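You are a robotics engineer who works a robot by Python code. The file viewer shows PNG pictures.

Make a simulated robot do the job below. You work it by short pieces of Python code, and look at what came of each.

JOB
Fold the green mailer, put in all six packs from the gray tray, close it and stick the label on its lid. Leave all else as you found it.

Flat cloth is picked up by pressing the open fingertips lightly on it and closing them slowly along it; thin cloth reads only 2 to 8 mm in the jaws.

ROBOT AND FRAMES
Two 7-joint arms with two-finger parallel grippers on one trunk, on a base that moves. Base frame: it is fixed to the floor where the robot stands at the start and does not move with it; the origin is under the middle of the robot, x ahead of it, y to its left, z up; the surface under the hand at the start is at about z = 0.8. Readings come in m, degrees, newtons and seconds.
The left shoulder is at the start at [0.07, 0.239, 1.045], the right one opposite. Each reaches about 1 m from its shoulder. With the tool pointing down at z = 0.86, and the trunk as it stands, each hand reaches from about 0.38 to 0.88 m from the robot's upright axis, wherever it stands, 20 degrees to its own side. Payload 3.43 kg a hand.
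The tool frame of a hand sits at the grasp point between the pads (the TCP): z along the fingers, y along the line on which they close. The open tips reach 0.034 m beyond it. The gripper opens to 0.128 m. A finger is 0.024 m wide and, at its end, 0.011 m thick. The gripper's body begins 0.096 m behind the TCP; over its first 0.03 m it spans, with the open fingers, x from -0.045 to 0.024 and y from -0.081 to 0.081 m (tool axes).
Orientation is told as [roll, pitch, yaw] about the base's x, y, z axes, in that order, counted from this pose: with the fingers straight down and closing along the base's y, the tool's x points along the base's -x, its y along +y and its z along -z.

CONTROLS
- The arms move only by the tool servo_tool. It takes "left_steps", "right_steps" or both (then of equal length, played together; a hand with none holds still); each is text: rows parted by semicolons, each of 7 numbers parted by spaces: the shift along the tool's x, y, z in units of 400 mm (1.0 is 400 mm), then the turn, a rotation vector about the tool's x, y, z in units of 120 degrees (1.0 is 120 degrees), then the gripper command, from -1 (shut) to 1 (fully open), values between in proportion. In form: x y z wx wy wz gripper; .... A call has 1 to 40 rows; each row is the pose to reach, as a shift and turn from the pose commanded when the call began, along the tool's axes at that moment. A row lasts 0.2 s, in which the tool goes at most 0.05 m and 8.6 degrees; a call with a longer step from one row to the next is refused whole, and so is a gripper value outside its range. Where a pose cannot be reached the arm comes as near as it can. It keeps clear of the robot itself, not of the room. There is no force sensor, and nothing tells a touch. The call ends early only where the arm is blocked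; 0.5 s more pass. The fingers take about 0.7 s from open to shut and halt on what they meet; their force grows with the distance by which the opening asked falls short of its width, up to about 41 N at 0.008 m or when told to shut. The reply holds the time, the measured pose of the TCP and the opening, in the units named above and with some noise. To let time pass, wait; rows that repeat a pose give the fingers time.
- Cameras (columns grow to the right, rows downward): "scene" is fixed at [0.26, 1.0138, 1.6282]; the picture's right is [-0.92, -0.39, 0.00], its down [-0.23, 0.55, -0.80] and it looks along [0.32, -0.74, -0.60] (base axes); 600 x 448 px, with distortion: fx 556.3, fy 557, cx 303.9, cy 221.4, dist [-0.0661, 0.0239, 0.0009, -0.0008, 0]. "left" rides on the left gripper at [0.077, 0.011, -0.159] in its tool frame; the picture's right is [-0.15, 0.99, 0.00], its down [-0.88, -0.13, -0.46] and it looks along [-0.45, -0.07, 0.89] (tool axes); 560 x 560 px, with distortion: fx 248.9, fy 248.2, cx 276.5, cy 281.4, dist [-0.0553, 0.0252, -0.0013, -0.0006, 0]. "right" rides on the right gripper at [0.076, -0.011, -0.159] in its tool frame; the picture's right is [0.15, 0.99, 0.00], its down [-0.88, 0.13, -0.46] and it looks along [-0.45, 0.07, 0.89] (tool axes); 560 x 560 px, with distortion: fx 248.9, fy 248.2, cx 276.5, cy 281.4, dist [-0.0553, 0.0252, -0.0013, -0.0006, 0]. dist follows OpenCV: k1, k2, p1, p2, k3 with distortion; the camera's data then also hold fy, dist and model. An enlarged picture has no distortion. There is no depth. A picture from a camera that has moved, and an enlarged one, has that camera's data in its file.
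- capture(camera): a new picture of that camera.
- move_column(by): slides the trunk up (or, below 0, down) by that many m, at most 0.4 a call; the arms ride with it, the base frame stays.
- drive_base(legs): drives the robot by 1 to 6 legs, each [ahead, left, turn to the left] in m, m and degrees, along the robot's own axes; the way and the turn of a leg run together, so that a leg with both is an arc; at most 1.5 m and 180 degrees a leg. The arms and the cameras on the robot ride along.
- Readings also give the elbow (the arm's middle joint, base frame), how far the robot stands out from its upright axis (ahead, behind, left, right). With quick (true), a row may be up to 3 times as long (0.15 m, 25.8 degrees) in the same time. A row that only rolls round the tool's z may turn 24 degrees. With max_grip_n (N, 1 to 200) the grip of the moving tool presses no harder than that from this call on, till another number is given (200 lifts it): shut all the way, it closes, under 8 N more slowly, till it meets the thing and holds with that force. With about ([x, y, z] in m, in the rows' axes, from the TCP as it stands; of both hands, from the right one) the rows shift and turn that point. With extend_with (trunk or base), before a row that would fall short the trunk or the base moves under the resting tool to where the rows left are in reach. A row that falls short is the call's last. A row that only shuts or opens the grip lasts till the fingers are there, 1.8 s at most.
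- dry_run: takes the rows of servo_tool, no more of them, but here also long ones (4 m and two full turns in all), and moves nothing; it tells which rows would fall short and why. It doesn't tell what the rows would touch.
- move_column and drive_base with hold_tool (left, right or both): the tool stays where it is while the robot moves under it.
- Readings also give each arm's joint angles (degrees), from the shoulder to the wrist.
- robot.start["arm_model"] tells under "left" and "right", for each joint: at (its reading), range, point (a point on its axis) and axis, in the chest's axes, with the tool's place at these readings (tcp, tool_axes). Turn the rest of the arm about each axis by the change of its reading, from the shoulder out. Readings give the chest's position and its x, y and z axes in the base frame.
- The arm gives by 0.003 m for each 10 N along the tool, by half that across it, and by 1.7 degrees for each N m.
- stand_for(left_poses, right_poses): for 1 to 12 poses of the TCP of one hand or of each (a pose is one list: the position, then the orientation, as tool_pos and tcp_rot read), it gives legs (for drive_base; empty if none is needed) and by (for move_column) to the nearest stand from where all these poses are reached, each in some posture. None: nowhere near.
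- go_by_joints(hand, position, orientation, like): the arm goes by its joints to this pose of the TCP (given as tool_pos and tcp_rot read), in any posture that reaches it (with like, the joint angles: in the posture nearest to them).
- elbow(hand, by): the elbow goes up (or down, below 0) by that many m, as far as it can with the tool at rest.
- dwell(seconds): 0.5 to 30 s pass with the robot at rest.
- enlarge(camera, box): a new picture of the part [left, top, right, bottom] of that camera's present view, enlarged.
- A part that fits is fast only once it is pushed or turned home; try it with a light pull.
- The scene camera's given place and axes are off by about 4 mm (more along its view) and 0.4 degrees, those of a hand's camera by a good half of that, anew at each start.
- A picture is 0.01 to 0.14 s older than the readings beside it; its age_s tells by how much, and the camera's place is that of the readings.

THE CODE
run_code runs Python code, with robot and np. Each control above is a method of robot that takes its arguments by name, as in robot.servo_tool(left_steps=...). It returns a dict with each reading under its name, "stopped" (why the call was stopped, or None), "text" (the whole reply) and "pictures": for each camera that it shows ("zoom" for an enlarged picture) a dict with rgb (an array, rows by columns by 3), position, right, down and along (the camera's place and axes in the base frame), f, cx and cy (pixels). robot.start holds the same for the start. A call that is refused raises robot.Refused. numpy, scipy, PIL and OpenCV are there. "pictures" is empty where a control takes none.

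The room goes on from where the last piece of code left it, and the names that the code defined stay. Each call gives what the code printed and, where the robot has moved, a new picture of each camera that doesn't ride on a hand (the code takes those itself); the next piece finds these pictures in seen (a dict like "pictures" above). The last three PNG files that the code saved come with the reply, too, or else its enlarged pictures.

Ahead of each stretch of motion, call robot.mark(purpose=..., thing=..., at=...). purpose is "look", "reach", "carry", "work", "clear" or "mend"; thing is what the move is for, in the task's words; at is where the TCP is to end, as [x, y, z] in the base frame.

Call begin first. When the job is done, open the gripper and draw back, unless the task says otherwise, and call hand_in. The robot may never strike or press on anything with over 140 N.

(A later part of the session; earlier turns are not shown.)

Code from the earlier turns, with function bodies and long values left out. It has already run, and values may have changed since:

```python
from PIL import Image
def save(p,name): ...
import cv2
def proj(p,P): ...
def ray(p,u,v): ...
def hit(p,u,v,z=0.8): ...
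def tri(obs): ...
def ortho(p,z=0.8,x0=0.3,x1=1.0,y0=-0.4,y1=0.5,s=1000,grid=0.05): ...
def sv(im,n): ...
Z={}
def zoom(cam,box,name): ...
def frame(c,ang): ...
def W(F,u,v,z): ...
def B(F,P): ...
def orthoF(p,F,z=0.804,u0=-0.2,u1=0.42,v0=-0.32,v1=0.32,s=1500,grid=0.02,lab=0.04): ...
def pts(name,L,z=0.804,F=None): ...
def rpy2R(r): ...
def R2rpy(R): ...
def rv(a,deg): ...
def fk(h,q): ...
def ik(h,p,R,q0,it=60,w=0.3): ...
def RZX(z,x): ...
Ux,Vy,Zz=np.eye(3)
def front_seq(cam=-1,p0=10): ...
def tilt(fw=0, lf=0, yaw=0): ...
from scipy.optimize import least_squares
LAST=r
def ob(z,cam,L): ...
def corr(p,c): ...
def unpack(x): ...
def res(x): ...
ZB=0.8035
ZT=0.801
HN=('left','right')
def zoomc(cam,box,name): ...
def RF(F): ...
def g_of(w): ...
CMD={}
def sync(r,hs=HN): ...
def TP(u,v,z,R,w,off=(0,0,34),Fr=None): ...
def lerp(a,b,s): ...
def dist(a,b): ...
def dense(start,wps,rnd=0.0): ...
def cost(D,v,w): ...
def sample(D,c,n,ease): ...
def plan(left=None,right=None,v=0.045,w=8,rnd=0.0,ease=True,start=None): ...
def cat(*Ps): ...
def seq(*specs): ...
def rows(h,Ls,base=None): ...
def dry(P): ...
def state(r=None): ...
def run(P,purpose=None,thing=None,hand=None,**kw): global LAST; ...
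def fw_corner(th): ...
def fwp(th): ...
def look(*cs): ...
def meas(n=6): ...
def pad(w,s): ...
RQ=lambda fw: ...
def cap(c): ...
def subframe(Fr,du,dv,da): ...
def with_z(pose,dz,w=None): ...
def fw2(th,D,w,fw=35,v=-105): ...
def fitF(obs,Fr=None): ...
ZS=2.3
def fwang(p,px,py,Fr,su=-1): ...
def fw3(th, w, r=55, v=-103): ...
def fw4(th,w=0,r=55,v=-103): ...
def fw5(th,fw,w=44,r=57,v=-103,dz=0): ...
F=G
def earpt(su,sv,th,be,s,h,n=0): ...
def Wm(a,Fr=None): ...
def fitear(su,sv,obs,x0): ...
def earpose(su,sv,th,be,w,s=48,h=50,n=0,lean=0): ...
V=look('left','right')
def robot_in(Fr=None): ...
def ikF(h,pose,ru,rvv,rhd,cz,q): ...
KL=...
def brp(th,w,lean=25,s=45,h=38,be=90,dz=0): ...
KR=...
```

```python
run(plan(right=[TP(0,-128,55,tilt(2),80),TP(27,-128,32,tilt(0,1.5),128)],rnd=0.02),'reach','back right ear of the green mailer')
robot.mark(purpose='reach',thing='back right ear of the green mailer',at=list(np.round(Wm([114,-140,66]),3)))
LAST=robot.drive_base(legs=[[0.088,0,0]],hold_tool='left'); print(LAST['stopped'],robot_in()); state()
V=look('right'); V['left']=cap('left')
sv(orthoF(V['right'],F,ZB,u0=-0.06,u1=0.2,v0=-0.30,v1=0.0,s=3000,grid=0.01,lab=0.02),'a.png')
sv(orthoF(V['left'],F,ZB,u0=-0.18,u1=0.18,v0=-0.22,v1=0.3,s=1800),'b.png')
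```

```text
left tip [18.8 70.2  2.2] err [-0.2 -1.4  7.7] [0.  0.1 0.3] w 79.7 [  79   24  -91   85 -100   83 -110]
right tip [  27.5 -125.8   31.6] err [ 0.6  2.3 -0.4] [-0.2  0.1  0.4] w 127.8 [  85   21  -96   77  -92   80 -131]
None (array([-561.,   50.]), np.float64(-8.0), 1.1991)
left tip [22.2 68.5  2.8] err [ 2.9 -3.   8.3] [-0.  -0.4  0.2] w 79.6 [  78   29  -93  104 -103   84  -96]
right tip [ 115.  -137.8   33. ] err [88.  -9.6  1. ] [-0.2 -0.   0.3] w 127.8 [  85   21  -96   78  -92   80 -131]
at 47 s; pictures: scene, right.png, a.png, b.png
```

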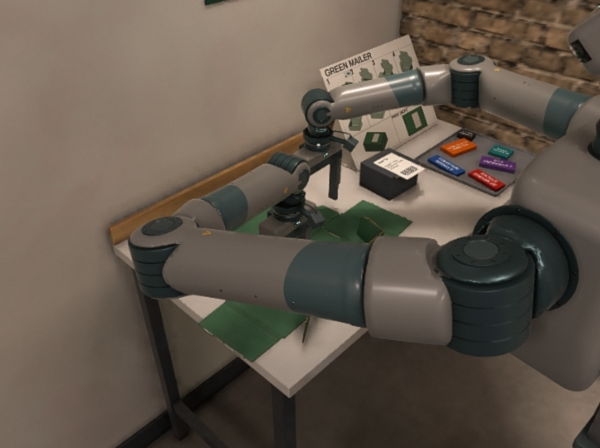

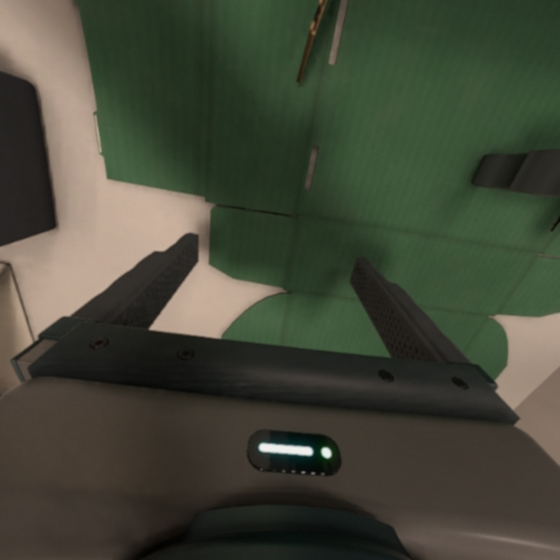

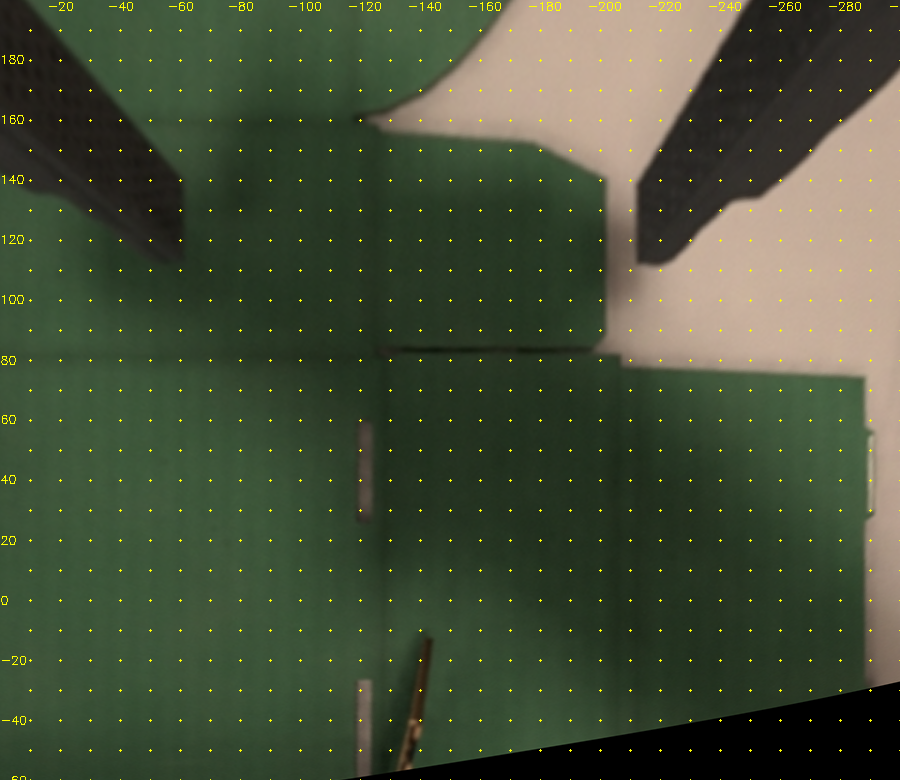

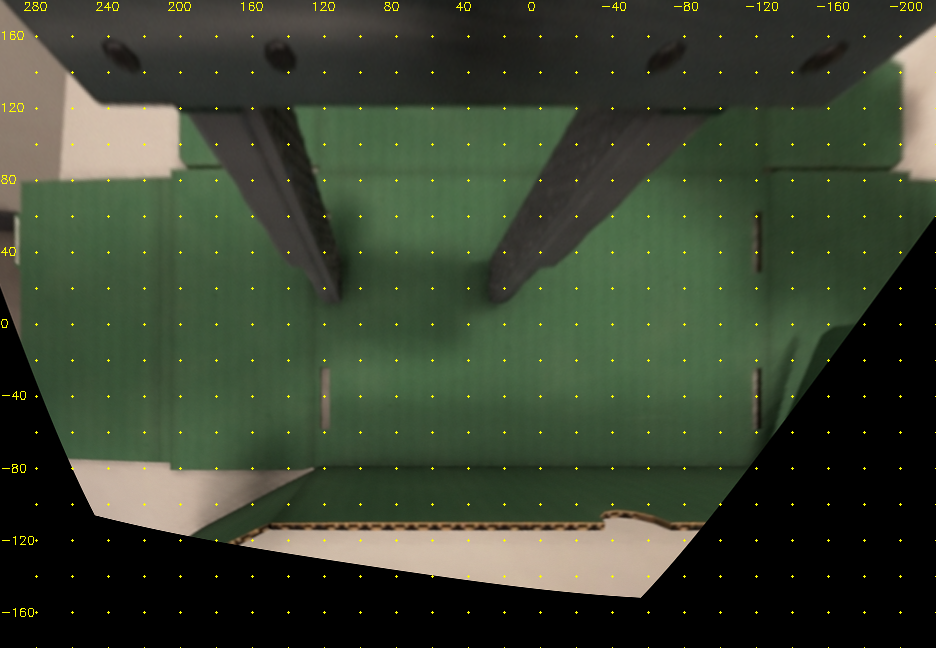

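```python
F=subframe(F,0.8,-2.3,0)
sync(LAST,['right']); z0=CMD['left'][0][2]; sync(LAST,['left']); CMD['left'][0][2]=z0
def bre(v,z,al,w=128,u=116): return TP(u,v,z,tilt(0,al),w,pad(w,-1))
PA=seq(dict(right=[bre(-204,6,1.2)],v=0.02),dict(right=[bre(-204,-2.5,1.2)],v=0.008),dict(right=[bre(-196.5,-2.5,1.2)],v=0.005))
run(PA,'reach','back right ear of the green mailer')
V=look('right'); zoomc('right',[150,180,270,300],'z');
```

```text
left tip [21.5 70.7  2.9] err [ 0.1 -0.1  8.4] [ 0.   0.1 -0.1] w 79.6 [  78   29  -93  104 -103   84  -96]
right tip [ 116.4 -134.    -0.9] err [ 0.4 -1.5  0.3] [-0.  -0.   0.2] w 127.8 [  82   20  -97   75  -94   78 -132]
at 49 s; pictures: scene, right.png, z.png
```

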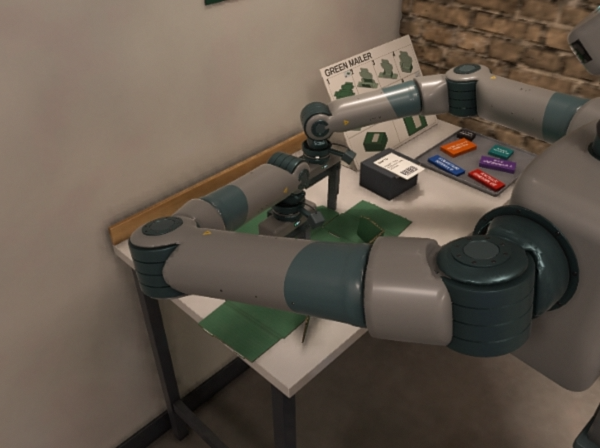

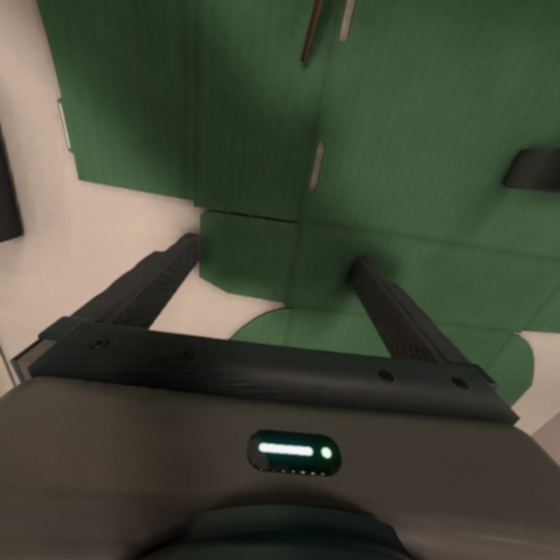

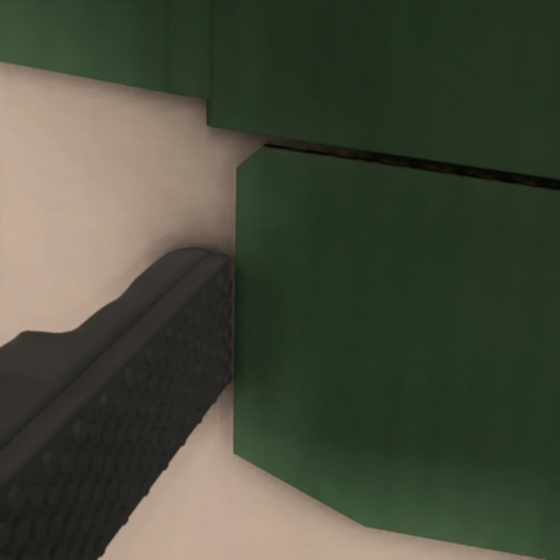

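```python
zoomc('right',[40,80,340,330],'z2'); zoomc('right',[320,220,420,320],'z3');
```

```text
at 49 s; pictures: z2.png, z3.png
```

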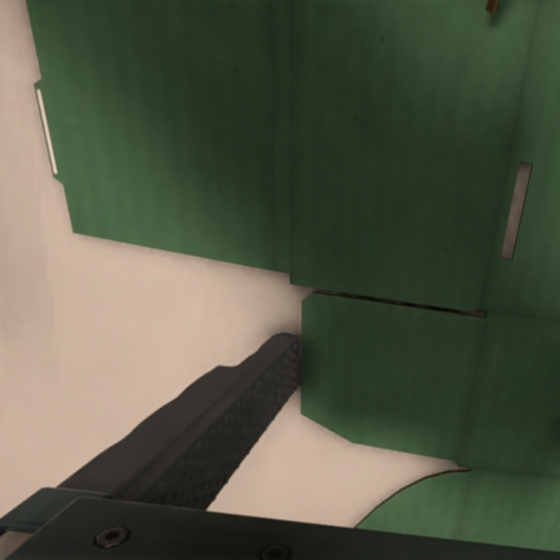

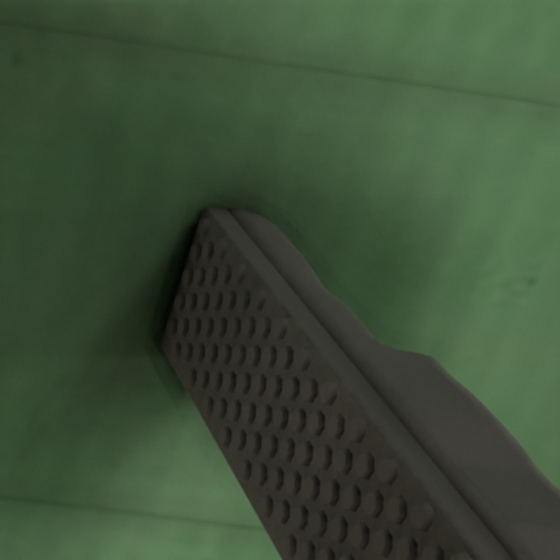

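```python
def fitFz(obs,Fr=None):
    Fr=Fr or F
    def rs(x):
        G=subframe(Fr,*x[:3]); return np.concatenate([proj(p,W(G,a[0]/1e3,a[1]/1e3,ZT+(a[2]+x[3])/1e3))[0]-[x_,y_] for p,a,x_,y_ in obs])
    s=least_squares(rs,[0,0,0.,0]); print('shift',np.round(s.x,1),'res',np.round(s.fun,1)); return subframe(Fr,*s.x[:3])
z2=Z['z2']
G=fitFz([(z2,(75.6,-285.7,0),73,233),(z2,(82.6,-204.3,0),290,283),(z2,(141.2,-199.5,0),301,414),(z2,(153.7,-174.6,0),352,442),(z2,(26.6,-119.1,0),526,163),(z2,(59.6,-119.1,0),507,259),(V['right'],(-26.6,-119.1,0),344,42)])
for px in [(237,168),(234,452),(233,257),(233,382)]: print([np.round(B(F,hit(Z['z'],*px,ZT+z/1e3))*1e3,1)[:2] for z in (-2,2)])
```

```text
shift [ 0.8  3.9 -0.3  2.4] res [ 0.8 -0.6  0.   0.7 -0.9 -0.5  0.2  1.1  0.4  1.2 -0.2 -1.1 -0.7 -1.2]
[array([  89.5, -197.1]), array([  88.5, -196.2])]
[array([ 143. , -197.2]), array([ 140.9, -196.2])]
[array([ 105. , -197.7]), array([ 103.7, -196.7])]
[array([ 128.6, -197.5]), array([ 126.8, -196.5])]
at 49 s; pictures: none, as the robot has not moved
```

```python
a=V0=None
oldb=np.array(Image.open('b.png'))
pl=cap('left'); newb=orthoF(pl,subframe(F,-0.8,2.3,0),ZB,u0=-0.18,u1=0.18,v0=-0.22,v1=0.3,s=1800)
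for nm,(y0,y1,x0,x1) in dict(slotFL=(355,440,310,340),slotFR=(355,440,742,772),slotBR=(200,285,742,772),finger=(250,310,470,540)).items():
    A=cv2.cvtColor(oldb[y0-10:y1+10,x0-10:x1+10],7).astype('f4');Bm=cv2.cvtColor(newb[y0-10:y1+10,x0-10:x1+10],7).astype('f4')
    print(nm,np.round(np.array(cv2.phaseCorrelate(A,Bm)[0])/1.8,2))
for i in range(3):
    p=robot.capture(camera='right')['pictures']['right']; print(p['position'],p['along'])
```

```text
slotFL [-0.21  0.05]
slotFR [-0.05  0.01]
slotBR [-0.17 -0.01]
finger [0.01 0.02]
[ 0.6052 -0.0209  0.9949] [ 0.4558 -0.0454 -0.8889]
[ 0.6052 -0.0209  0.9949] [ 0.4558 -0.0454 -0.8889]
[ 0.6052 -0.0209  0.9949] [ 0.4558 -0.0454 -0.8889]
at 49 s; pictures: none, as the robot has not moved
```

```python
F=subframe(F,0.4,1.5,0)
def brl(th,r,al,w=128,u=116): t=np.radians(th); return bre(-122-r*np.cos(t),-1.5+r*np.sin(t),al,w,u)
PB=seq(dict(right=[bre(-196.5,-3.5,1.2)],v=0.004,ease=False),
       dict(right=[brl(t,np.interp(t,[0,30,60],[74.5,74.5,74]),np.interp(t,[0,8,40,60],[1.2,1.2,22,28])) for t in np.arange(2,61,2)],v=0.011,w=4))
dry(PB)
run(PB,'work','back right ear of the green mailer')
V=look('left','right'); zoomc('right',[150,160,330,340],'z');
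```

```text
11 rows: every row is in reach
left tip [21.3 69.5  2.9] err [0.4 0.2 8.4] [ 0.   0.1 -0. ] w 79.7 [  78   29  -93  104 -103   84  -96]
right tip [ 115.5 -103.3   90.8] err [-0.5 -0.7 -1.8] [-0.3  0.1 -0. ] w 127.8 [  80   28  -82   78  -78   73 -142]
at 52 s; pictures: scene, left.png, right.png, z.png
```

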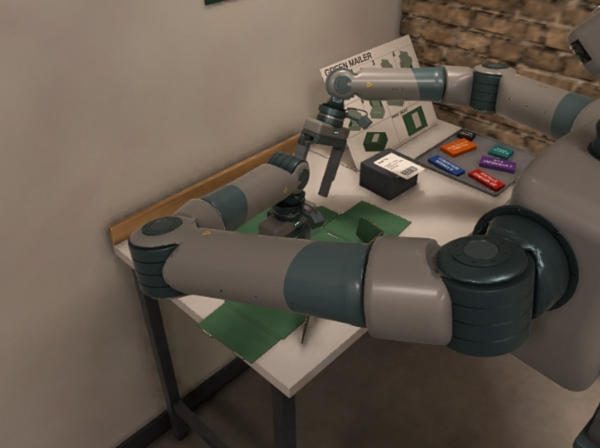

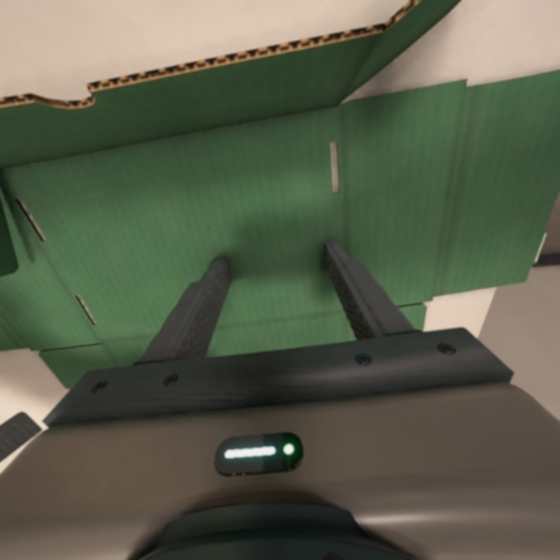

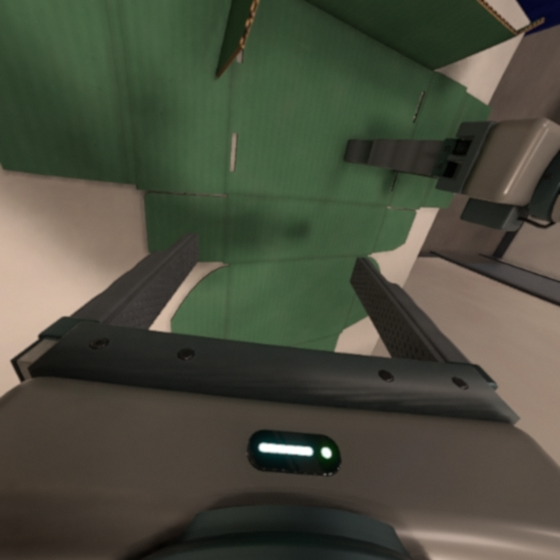

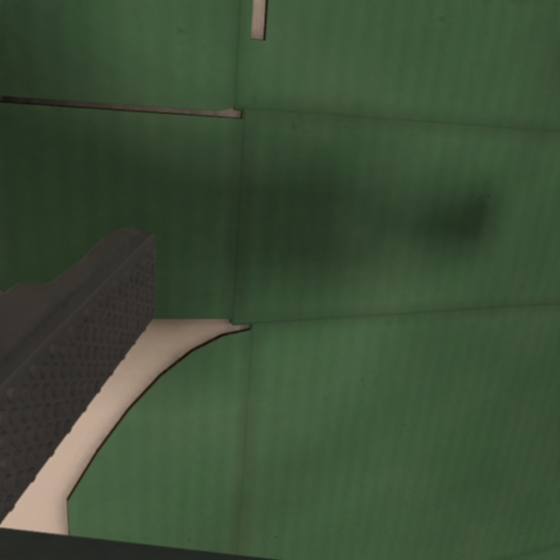

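```python
G=fitF([(V['left'],(-59.6,119,ZS),334,143),(V['left'],(-26.6,119,ZS),336,191),(V['left'],(-59.6,-119,ZS),18,199),(V['left'],(-26.6,-119,ZS),44,239),(V['left'],(26.6,-119,ZS),78,296),(V['left'],(59.6,-119,ZS),94,323)])
G2=fitF([(V['right'],(26.6,-119,ZS),234,134),(V['right'],(59.6,-119,ZS),232,171),(V['right'],(82.6,-204.3,ZS),138,188),(V['right'],(26.6,119,ZS),424,91),(V['right'],(59.6,119,ZS),414,122)])
sv(orthoF(V['right'],G,ZB,u0=-0.06,u1=0.2,v0=-0.30,v1=0.0,s=3000,grid=0.01,lab=0.02),'a.png')
zoomc('right',[110,160,250,300],'z');zoomc('scene',[300,185,400,260],'z2');
```

```text
shift [-0.4  3.9 -0. ] res [-1.9 -0.2 -1.3  0.7  1.6 -1.   1.   0.2 -0.1 -1.9  1.1 -0.3]
shift [-43.6 -16.4  16.6] res [ -6.8 -15.    2.7 -12.5  14.5  15.8 -12.9   4.2  -7.6   4.5]
at 52 s; pictures: a.png, z.png, z2.png
```

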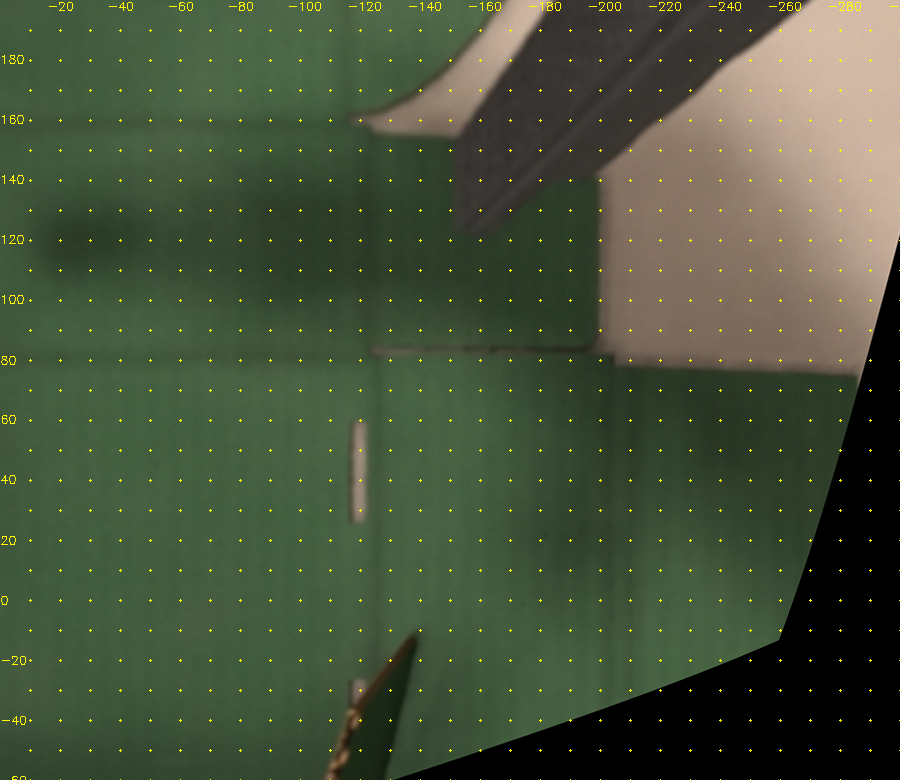

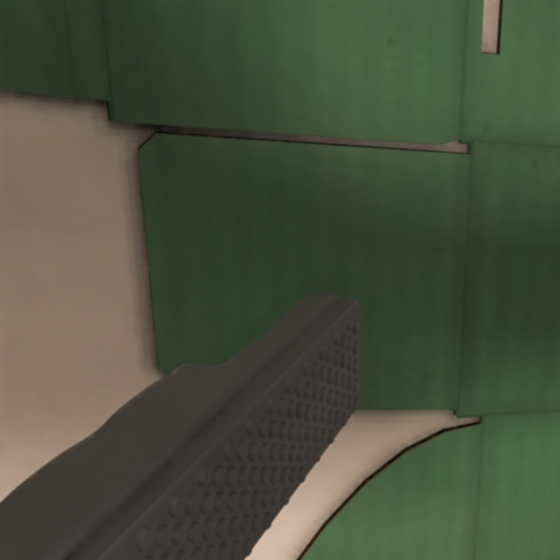

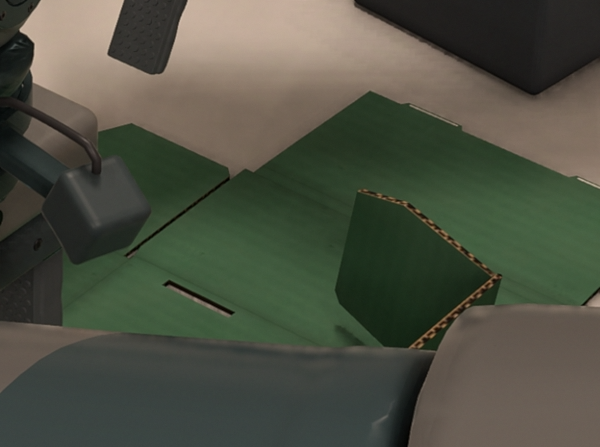

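```python
F=subframe(G,0.4,1.5,0)
sync(LAST,['left','right'])
PA=seq(dict(left=[with_z(CMD['left'],-7)],right=[bre(-200,40,12),bre(-205,14,1.2),bre(-205,5,1.2)],v=0.025,rnd=0.02),dict(right=[bre(-205,-3.5,1.2)],v=0.008),dict(right=[bre(-196.5,-3.5,1.2)],v=0.005))
run(PA,'mend','back right ear of the green mailer',hand='right')
pl=cap('left'); G=fitF([(pl,(-59.6,119,ZS),334,143),(pl,(-26.6,-119,ZS),44,239),(pl,(59.6,-119,ZS),94,323)]); save(pl,'left.png')
zoomc('right',[150,180,270,300],'z');
```

```text
left tip [21.2 63.8  2.8] err [-0.  -0.2  6.9] [0. 0. 0.] w 79.6 [  78   29  -93  103 -103   84  -97]
right tip [ 116.4 -137.7    0.2] err [ 0.4 -5.3  2.4] [ 0.1 -0.1  0.1] w 127.9 [  82   19  -96   75  -95   79 -132]
shift [-0.6 -1.4 -0.3] res [-1.   0.3  0.7 -0.6  0.6 -0.8]
at 54 s; pictures: scene, left.png, z.png
```

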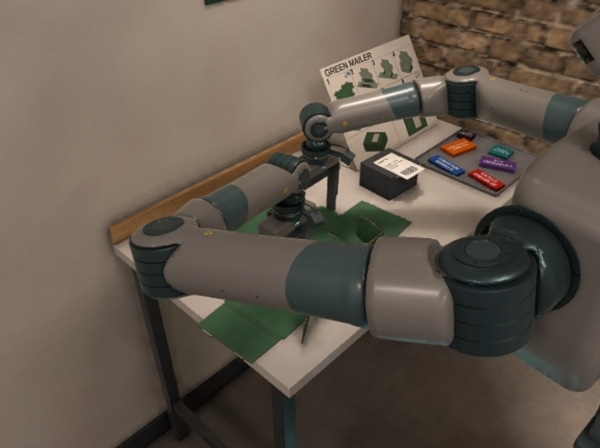

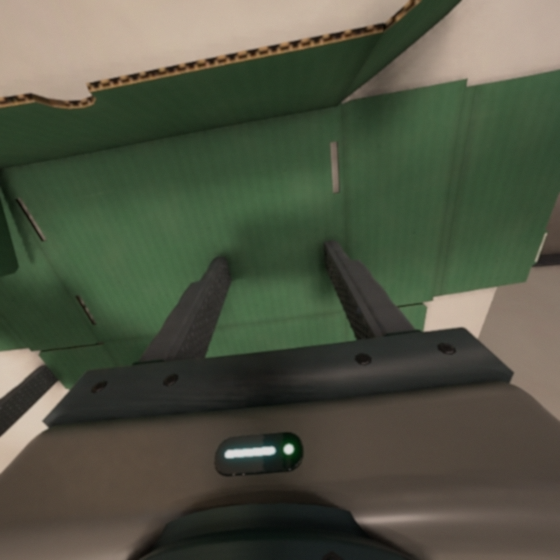

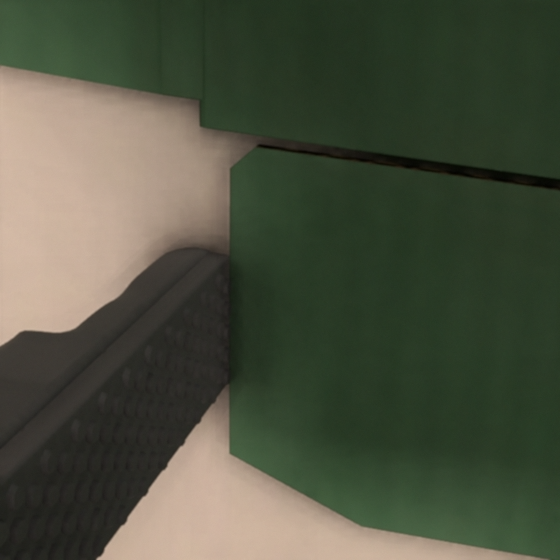

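```python
F=subframe(F,-0.4,-1.0,0)
PB=seq(dict(right=[brl(t,np.interp(t,[0,30,60],[74.5,74.5,74]),np.interp(t,[0,12,45,60],[1.2,1.2,20,28])) for t in np.arange(0,61,2)],v=0.007,w=3))
run(PB,'work','back right ear of the green mailer')
V=look('left','right'); zoomc('right',[150,160,330,340],'z');
```

```text
left tip [21.8 65.   2.8] err [ 0.1 -0.1  6.9] [0.  0.1 0.1] w 79.7 [  78   28  -93  103 -103   84  -96]
right tip [ 116.1 -104.8   95.2] err [-0.1 -1.9  2.7] [-0.8 -0.5  0.2] w 127.8 [  80   28  -83   78  -78   73 -142]
at 58 s; pictures: scene, left.png, right.png, z.png
```

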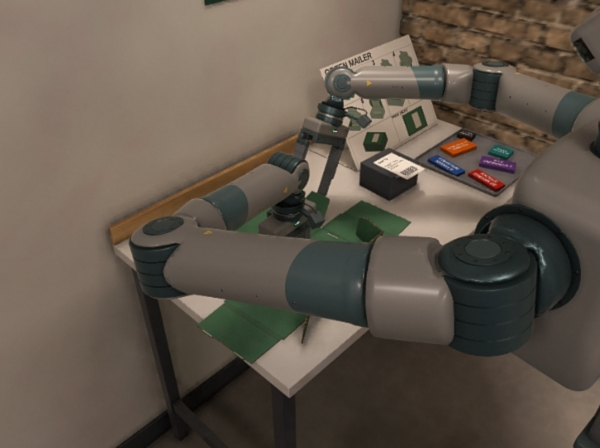

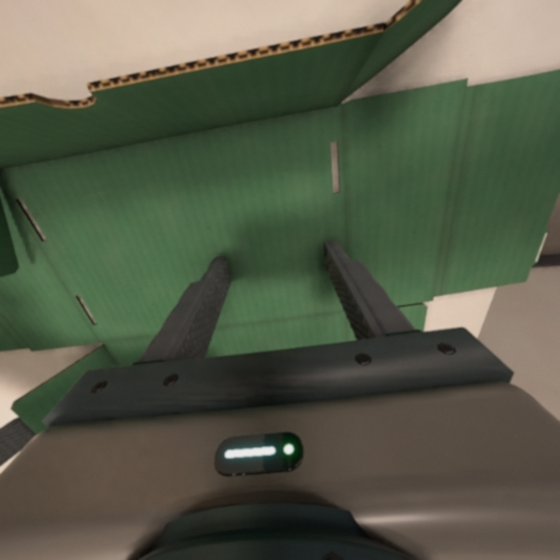

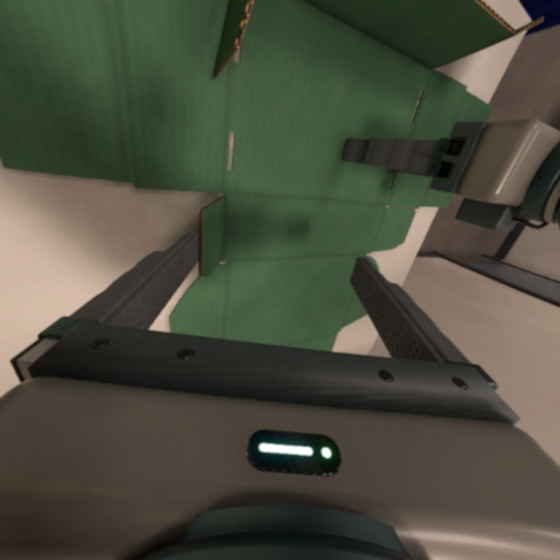

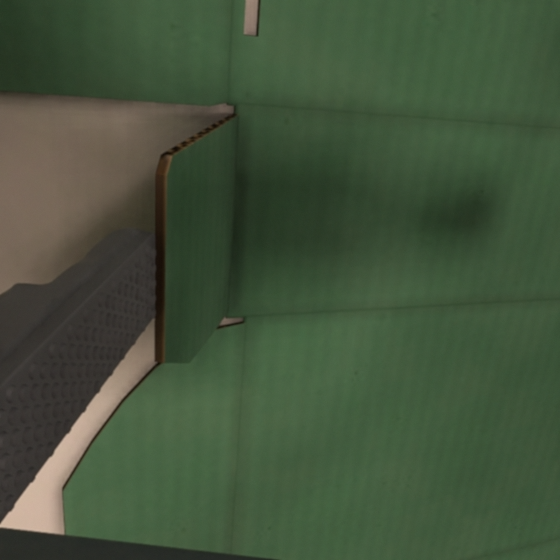

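```python
def brl2(th,r,al,w=128,u=116): t=np.radians(th); return bre(-122-r*np.cos(t),np.interp(th,[60,130],[-1.5,1.0])+r*np.sin(t),al,w,u)
PB=seq(dict(right=[brl2(t,np.interp(t,[60,115,147],[74,73.5,66]),np.interp(t,[60,100],[28,24])) for t in list(np.arange(62,147,3))+[147]],v=0.011,w=3))
dry(PB)
run(PB,'work','back right ear of the green mailer')
V=look('right'); zoomc('right',[150,160,330,340],'z');
```

```text
12 rows: every row is in reach
left tip [22.5 65.4  1.6] err [0.8 0.4 5.7] [0.  0.1 0.1] w 79.7 [  78   28  -93  103 -103   84  -96]
right tip [115.9  -9.3  64.4] err [-0.1 -1.3  1.4] [ 0.3 -0.1  0.1] w 127.9 [  80   18  -86   76  -84   70 -133]
at 60 s; pictures: scene, right.png, z.png
```

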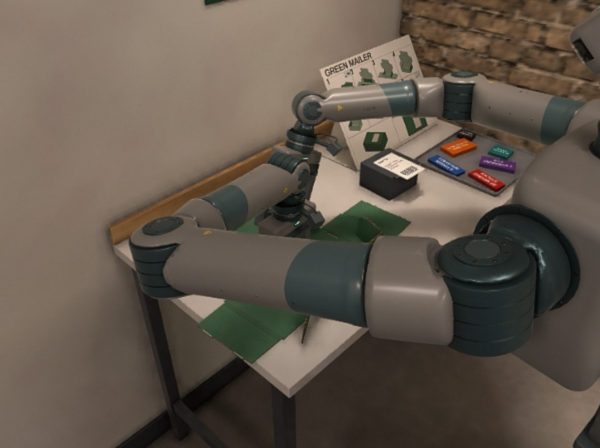

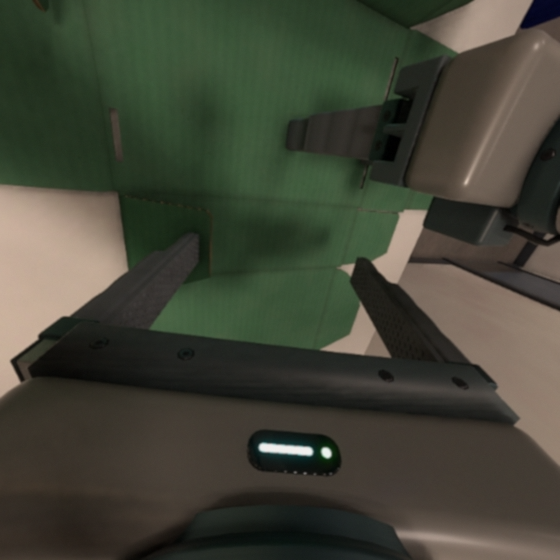

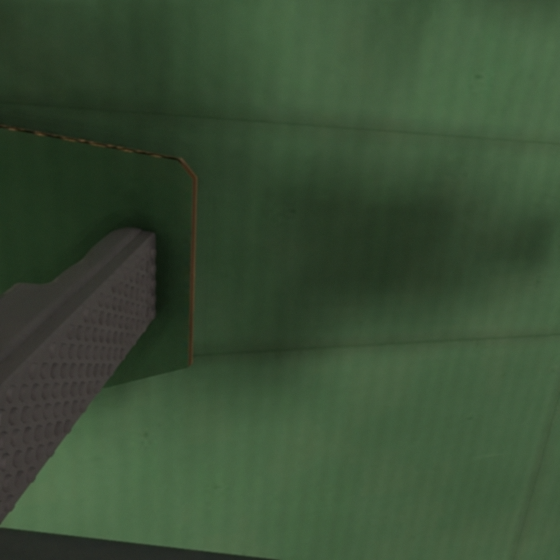

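```python
def bwp(th,fw,w,s=58,h=54,dz=0,be=90):
    p=earpt(1,-1,th,be,s,h)[0]; return TP(p[0],p[1],p[2]+dz,tilt(fw),w,(0,0,17))
def rt(th,r,al,fw,w,u): t=np.radians(th); return TP(u,-122-r*np.cos(t),1+r*np.sin(t),tilt(fw,al),w,pad(w,-1))
PA=plan(right=[rt(130,64,19,-4,110,118),rt(110,60,12,-10,88,122),rt(90,54,6,-16,66,125),bwp(0,-23,36)],v=0.025,rnd=0.01)
st=dict(CMD);st['right']=PA['right'][-1]
def bwseq(st,t0,t1): return plan(right=[bwp(t,np.interp(t,[0,27,90],[-23,-23,40]),0) for t in np.linspace(t0,t1,12)[1:]],start=st,v=0.02,w=7)
PB=bwseq(st,0,90)
dry(cat(PA,PB))
```

```text
19 rows: every row is in reach
at 60 s; pictures: scene
```

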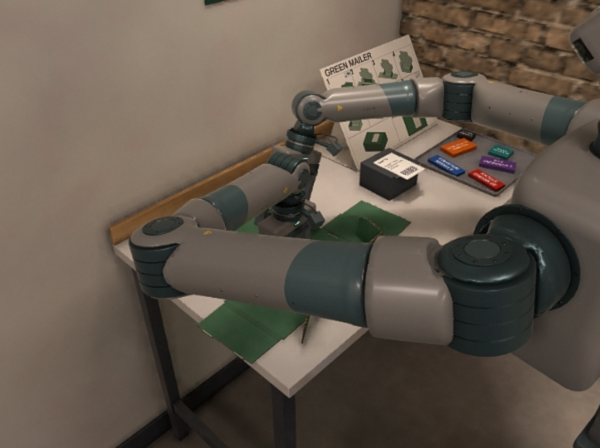

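```python
for l0,l1 in [(-27,44),(-31,46)]:
    PA=plan(right=[rt(130,64,19,-4,110,118),rt(110,60,12,-10,88,122),rt(90,54,6,-18,66,125),bwp(0,l0,36)],v=0.025,rnd=0.01)
    st=dict(CMD);st['right']=PA['right'][-1]
    PB=plan(right=[bwp(t,np.interp(t,[0,90-(l1-l0),90],[l0,l0,l1]),0) for t in np.linspace(0,90,13)[1:]],start=st,v=0.02,w=7)
    dry(cat(PA,PB))
```

```text
19 rows: right hand would fall short: row 5, 6, 7 (row 5: the arm is stretched; short by 0.006 m and 2.0 degrees; another posture of the arm reaches the last pose; with extend_with the robot looks for a place from which the rows are in reach)
20 rows: right hand would fall short: row 5, 6, 7 (row 5: the arm is stretched; short by 0.013 m and 5.0 degrees; another posture of the arm reaches the last pose; with extend_with the robot looks for a place from which the rows are in reach)
at 60 s; pictures: scene
```

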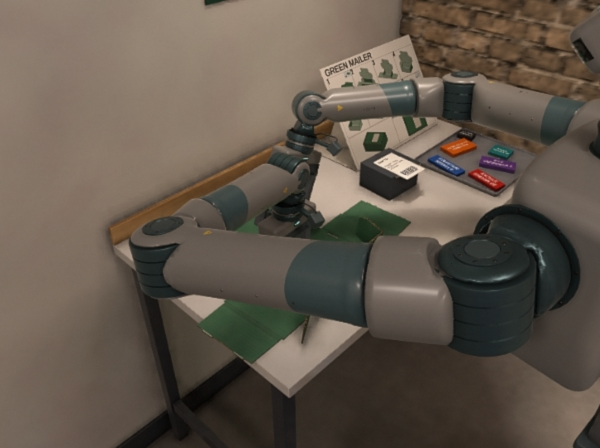

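```python
PA=plan(right=[rt(130,64,19,-4,110,118),rt(110,60,12,-10,88,122),rt(90,54,6,-16,66,125),bwp(0,-22,30)],v=0.025,rnd=0.01)
run(PA,'reach','back right ear of the green mailer')
def grip(h,w,**kw):
    global LAST
    LAST=robot.servo_tool(**{h+'_steps':'0 0 0 0 0 0 %.4f'%g_of(w/1e3)},**kw); CMD[h]=(CMD[h][0],CMD[h][1],w/1e3); state()
V=look('right')
grip('right',0,max_grip_n=9)
zoomc('right',[150,130,400,350],'z');zoomc('scene',[270,150,400,260],'z2');
```

```text
left tip [22.5 65.4  1.6] err [0.8 0.4 5.7] [0.  0.1 0.1] w 79.7 [  78   28  -93  103 -103   84  -96]
right tip [ 129.4 -122.    44.3] err [ 0.5 -0.   0.8] [ 0.1 -0.4  0.2] w 29.4 [  83   -2  -96   28  -80  102 -158]
left tip [22.5 65.4  1.6] err [0.8 0.4 5.7] [0.  0.1 0.1] w 79.7 [  78   28  -93  103 -103   84  -96]
right tip [ 129.2 -122.4   44. ] err [ 0.6 -0.4  0.4] [-0.   0.1  0.1] w 1.6 [  83   -2  -96   27  -80  102 -159]
at 65 s; pictures: scene, right.png, z.png, z2.png
```

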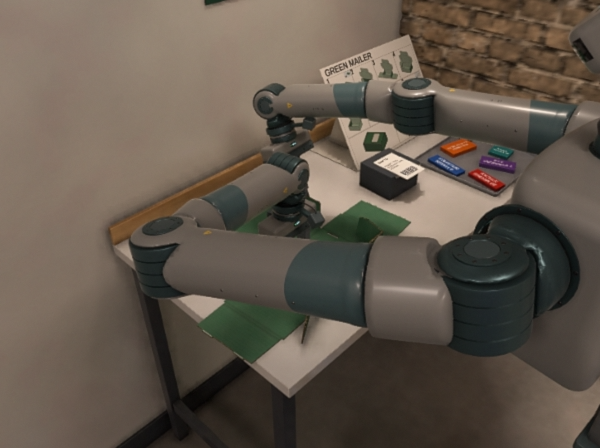

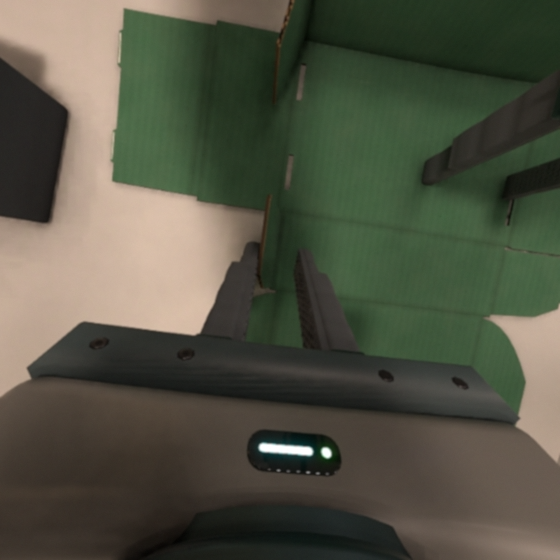

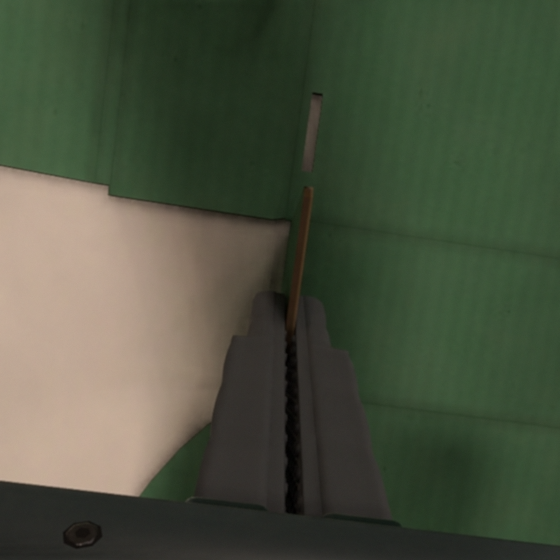

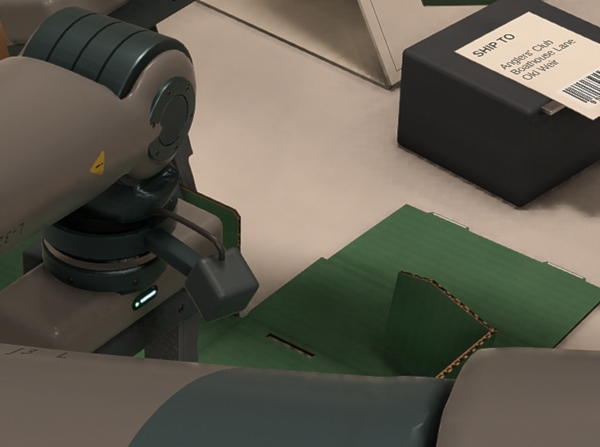

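```python
run(plan(right=[bwp(t,-22,0) for t in np.linspace(0,28,8)[1:]],v=0.008),'work','back wall of the green mailer')
V=look('left','right'); zoomc('scene',[170,130,400,280],'z2');
```

```text
left tip [20.8 64.2  1.5] err [-0.7 -0.8  5.6] [ 0.   0.3 -0.6] w 80.0 [  78   28  -93  103 -103   84  -97]
right tip [  96.4 -124.2   61.4] err [ 1.  -2.1 -0.5] [-0.3 -0.7 -0.2] w 3.0 [  85    8  -94   50  -79  100 -145]
at 66 s; pictures: scene, left.png, right.png, z2.png
```

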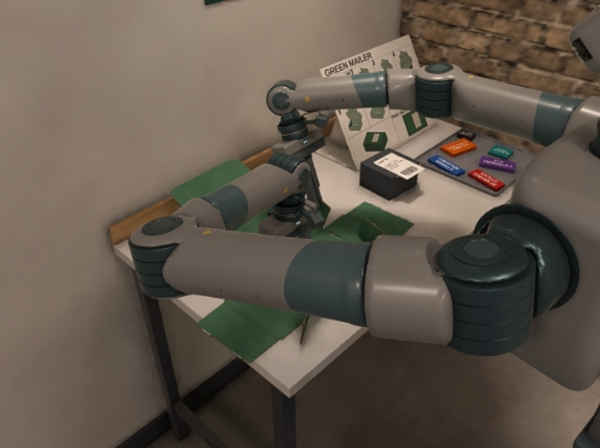

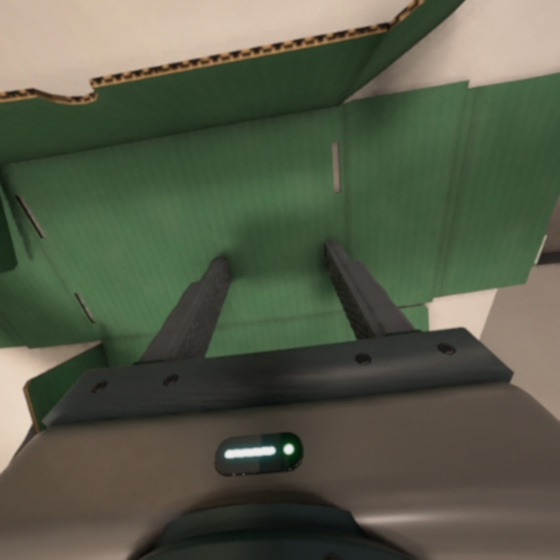

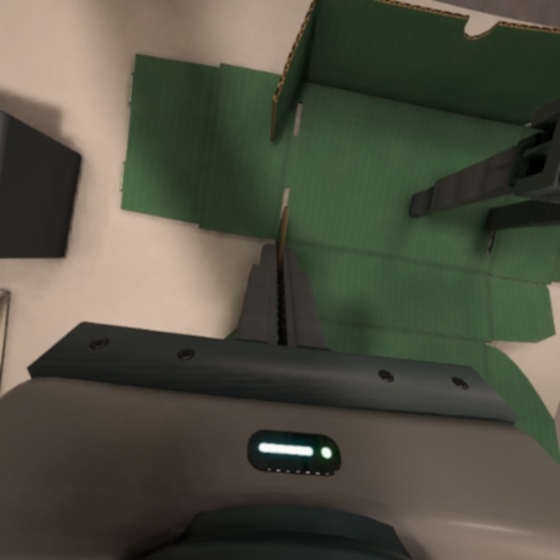

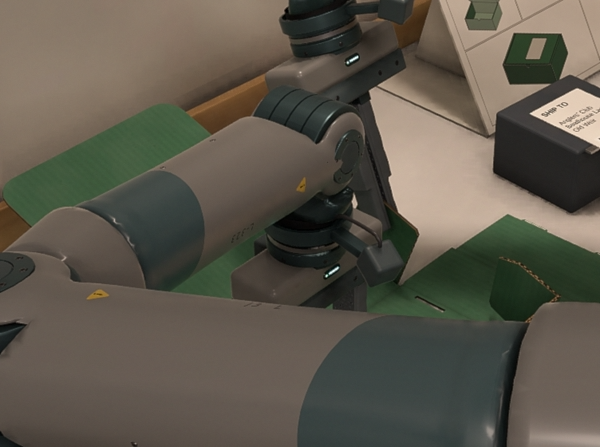

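```python
G=fitF([(V['left'],(-59.6,119,ZS),336,143),(V['left'],(-26.6,119,ZS),337,191),(V['left'],(-59.6,-119,ZS),19,196),(V['left'],(-26.6,-119,ZS),43,236),(V['left'],(26.6,-119,ZS),77,293),(V['left'],(59.6,-119,ZS),93,322)])
F=G
x=fitear(1,-1,[(V['left'],77.5,7,26,384),(V['right'],77.5,7,287,208),(Z['z2'],77.5,7,419,234)],[20,90])
x2=fitear(1,1,[(V['right'],77.5,60,553,333),(V['right'],52.6,72.7,530,342),(V['right'],0,77,492,341)],[20,0])
p=np.array(LAST['right_tool_pos']);R=rpy2R(LAST['right_tcp_rot']);P=(B(F,p+R[:,2]*.017)-[0,0,ZT])*1e3
o,es,eh,en=earpt(1,-1,x[0],90,0,0); print(P,(P-o)@es,(P-o)@eh)
```

```text
shift [-1.3 -0.7 -1.2] res [-1.1 -0.4 -0.1  0.9 -0.  -1.2  1.2  0.8 -0.3 -0.4  0.7 -0.4]
[21.3 92.2] [-0.6 -0.7  1.3 -1.  -0.9 -2.7]
[21.2 -1.2] [-1.8  2.5  3.   2.1 -1.5  1.1]
[ 106.5165 -121.2295   77.2615] 61.51093298204451 51.35794852413408
at 66 s; pictures: none, as the robot has not moved
```

```python
def rot_about(pose,pt,ax,deg,w=None,dz=0):
    Q=rv(RF(F)@np.array(ax,float),deg);c=Wm(pt); return (c+Q@(pose[0]-c)+[0,0,dz/1e3],Q@pose[1],pose[2] if w is None else w/1e3)
r0=CMD['right']
Lw=[with_z(CMD['left'],60),TP(-10,105,110,tilt(0,0,25),80),TP(-70,160,115,tilt(4,0,75),72),with_z(earpose(-1,1,82,-2,70),55)]
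PB=plan(left=Lw,right=[rot_about(r0,(81,0,0.5),Vy,-a) for a in np.linspace(0,70,15)[1:]],rnd=0.02,w=7)
dry(PB)
st={h:PB[h][-1] for h in PB}
PC=plan(left=[earpose(-1,1,82,-2,70)]+[earpose(-1,1,85,b,0) for b in range(0,151,10)],start=st)
dry(cat(PB,PC))
```

```text
16 rows: every row is in reach
39 rows: every row is in reach
at 66 s; pictures: scene
```

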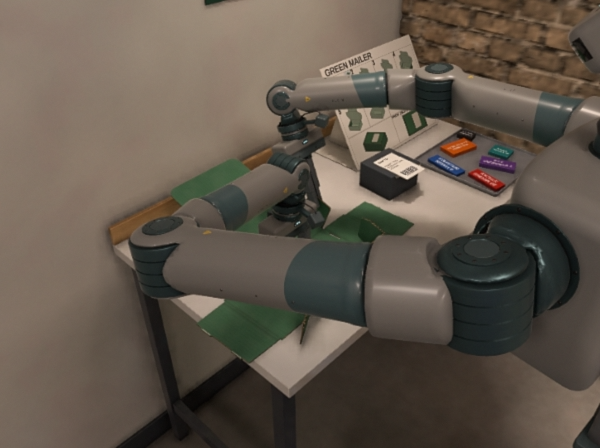

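```python
robot.mark(purpose='work',thing='back wall of the green mailer',at=list(np.round(PB['right'][-1][0],3)))
grip('right',0,max_grip_n=200)
run(PB)
V=look('left','right'); zoomc('scene',[190,90,440,300],'z2');
```

```text
left tip [20.7 65.4  1.5] err [-0.7 -0.8  5.6] [ 0.1  0.3 -0.6] w 80.0 [  78   28  -93  103 -103   84  -97]
right tip [  99.3 -121.1   62.1] err [-0.2 -2.   0.2] [-0.2 -1.  -0.7] w 1.8 [  85    8  -94   51  -79  100 -144]
left tip [-89.5 170.8 104.6] err [-0.   0.9 -0.9] [-0.1 -0.2 -0.1] w 71.0 [  83   46  -86  139 -102   95   11]
right tip [  29.5 -117.9   40.9] err [0.  1.1 2.2] [ 0.9 -0.6 -0.2] w 1.8 [  78   31 -109  130 -163   87  -77]
at 70 s; pictures: scene, left.png, right.png, z2.png
```

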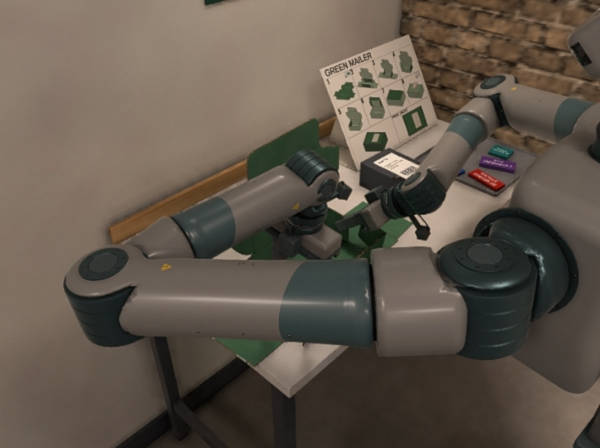

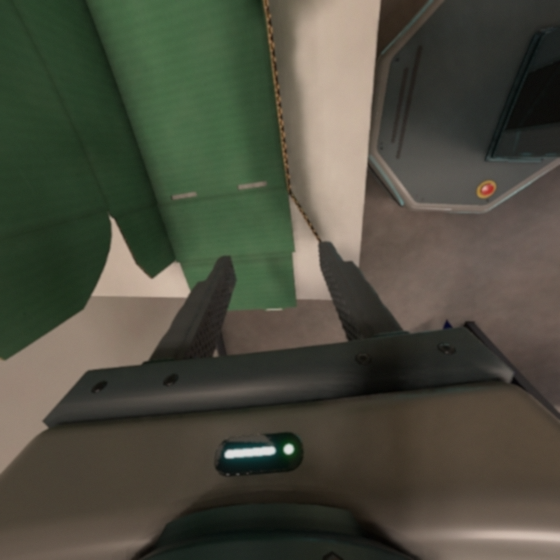

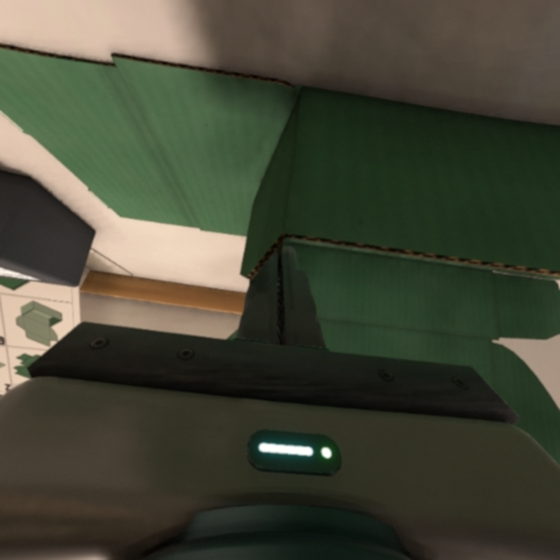

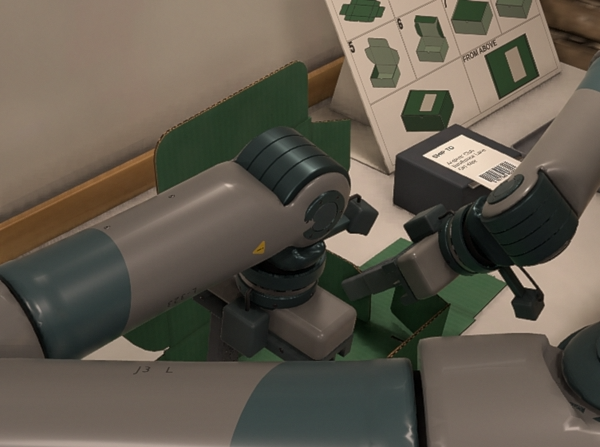

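```python
G=fitF([(V['left'],(-59.6,119,ZS),266,184),(V['left'],(-26.6,119,ZS),239,188),(V['left'],(26.6,119,ZS),196,194),(V['left'],(59.6,119,ZS),172,198),(V['left'],(-82.6,204.3,ZS),294,252),(V['left'],(-75.6,285.7,ZS),296,307),(V['right'],(-82.6,-204.3,ZS),113,56)])
F=G
fitear(1,1,[(V['left'],0,77,108,213),(V['left'],77.5,60,152,279),(V['left'],52.6,72.7,133,262),(V['right'],77.5,60,558,322),(V['right'],0,77,495,339)],[90,0])
fitear(-1,1,[(V['left'],0,76,289,191),(V['left'],52.6,72.7,316,236),(V['right'],0,76,555,273)][:2],[82,-25])
for h in HN:
    p=np.array(LAST[h+'_tool_pos']);R=rpy2R(LAST[h+'_tcp_rot'])
    for px in ([(407,214),(428,203),(449,212),(413,236)] if h=='right' else [(222,310),(245,316),(268,307),(245,355)]):
        d=ray(Z['z2'],*px);o=R.T@(Z['z2']['position']-p);dd=R.T@d
        print(h,px,[np.round((o+dd*(y-o[1])/dd[1])*1e3) for y in (-0.02,0,0.02)] if h=='right' else [np.round((o+dd*(x-o[0])/dd[0])*1e3) for x in (-0.06,-0.08)])
```

```text
shift [-7.   3.2  1.8] res [-0.1 -0.4 -0.8 -0.4  0.2 -0.1 -0.2 -0.4  0.7  0.   0.2 -0.7  0.8 -0.4]
[85.2 -0.7] [ 1.6  4.5 -3.5 -0.3 -0.2  1.9  2.   7.9 -0.8 -1.5]
[ 81.9 -26.1] [-1.1  1.   2.6  4.1]
left (222, 310) [array([ -60.,   -6., -150.]), array([ -80.,    9., -173.])]
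left (245, 316) [array([ -60.,   16., -158.]), array([ -80.,   30., -182.])]
left (268, 307) [array([ -60.,   35., -181.]), array([ -80.,   49., -203.])]
left (245, 355) [array([ -60.,   20., -120.]), array([ -80.,   34., -146.])]
right (407, 214) [array([-48., -20., -80.]), array([ -51.,    0., -100.]), array([ -54.,   20., -120.])]
right (428, 203) [array([ -50.,  -20., -114.]), array([ -53.,    0., -133.]), array([ -56.,   20., -153.])]
right (449, 212) [array([ -33.,  -20., -133.]), array([ -36.,    0., -152.]), array([ -40.,   20., -171.])]
right (413, 236) [array([-24., -20., -71.]), array([-28.,  -0., -92.]), array([ -31.,   20., -112.])]
at 70 s; pictures: none, as the robot has not moved
```

```python
r0=CMD['right']; Pw=r0[0]+r0[1][:,2]*.017
q=rot_about((Pw,r0[1],0),(81,0,0.5),Vy,-6.5)[0]
rt_=(r0[0]+(q-Pw)+[0,0,-0.004],r0[1],0)
sync(LAST,['left'])
PA=plan(left=[earpose(-1,1,82,-6,60)],right=[rt_],v=0.018)
dry(PA); run(PA,'reach','front left ear of the green mailer',hand='left')
V=look('left','right')
```

```text
5 rows: every row is in reach
left tip [-93.  169.7  50.1] err [-0.1 -0.   0. ] [-0.1 -0.   0.1] w 60.8 [  76   45  -90  139 -112   93   18]
right tip [  28.8 -121.7   37.8] err [0.8 1.4 9.8] [ 1.  -1.9 -0.1] w 1.8 [  78   30 -112  130 -166   87  -75]
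at 72 s; pictures: scene, left.png, right.png
```

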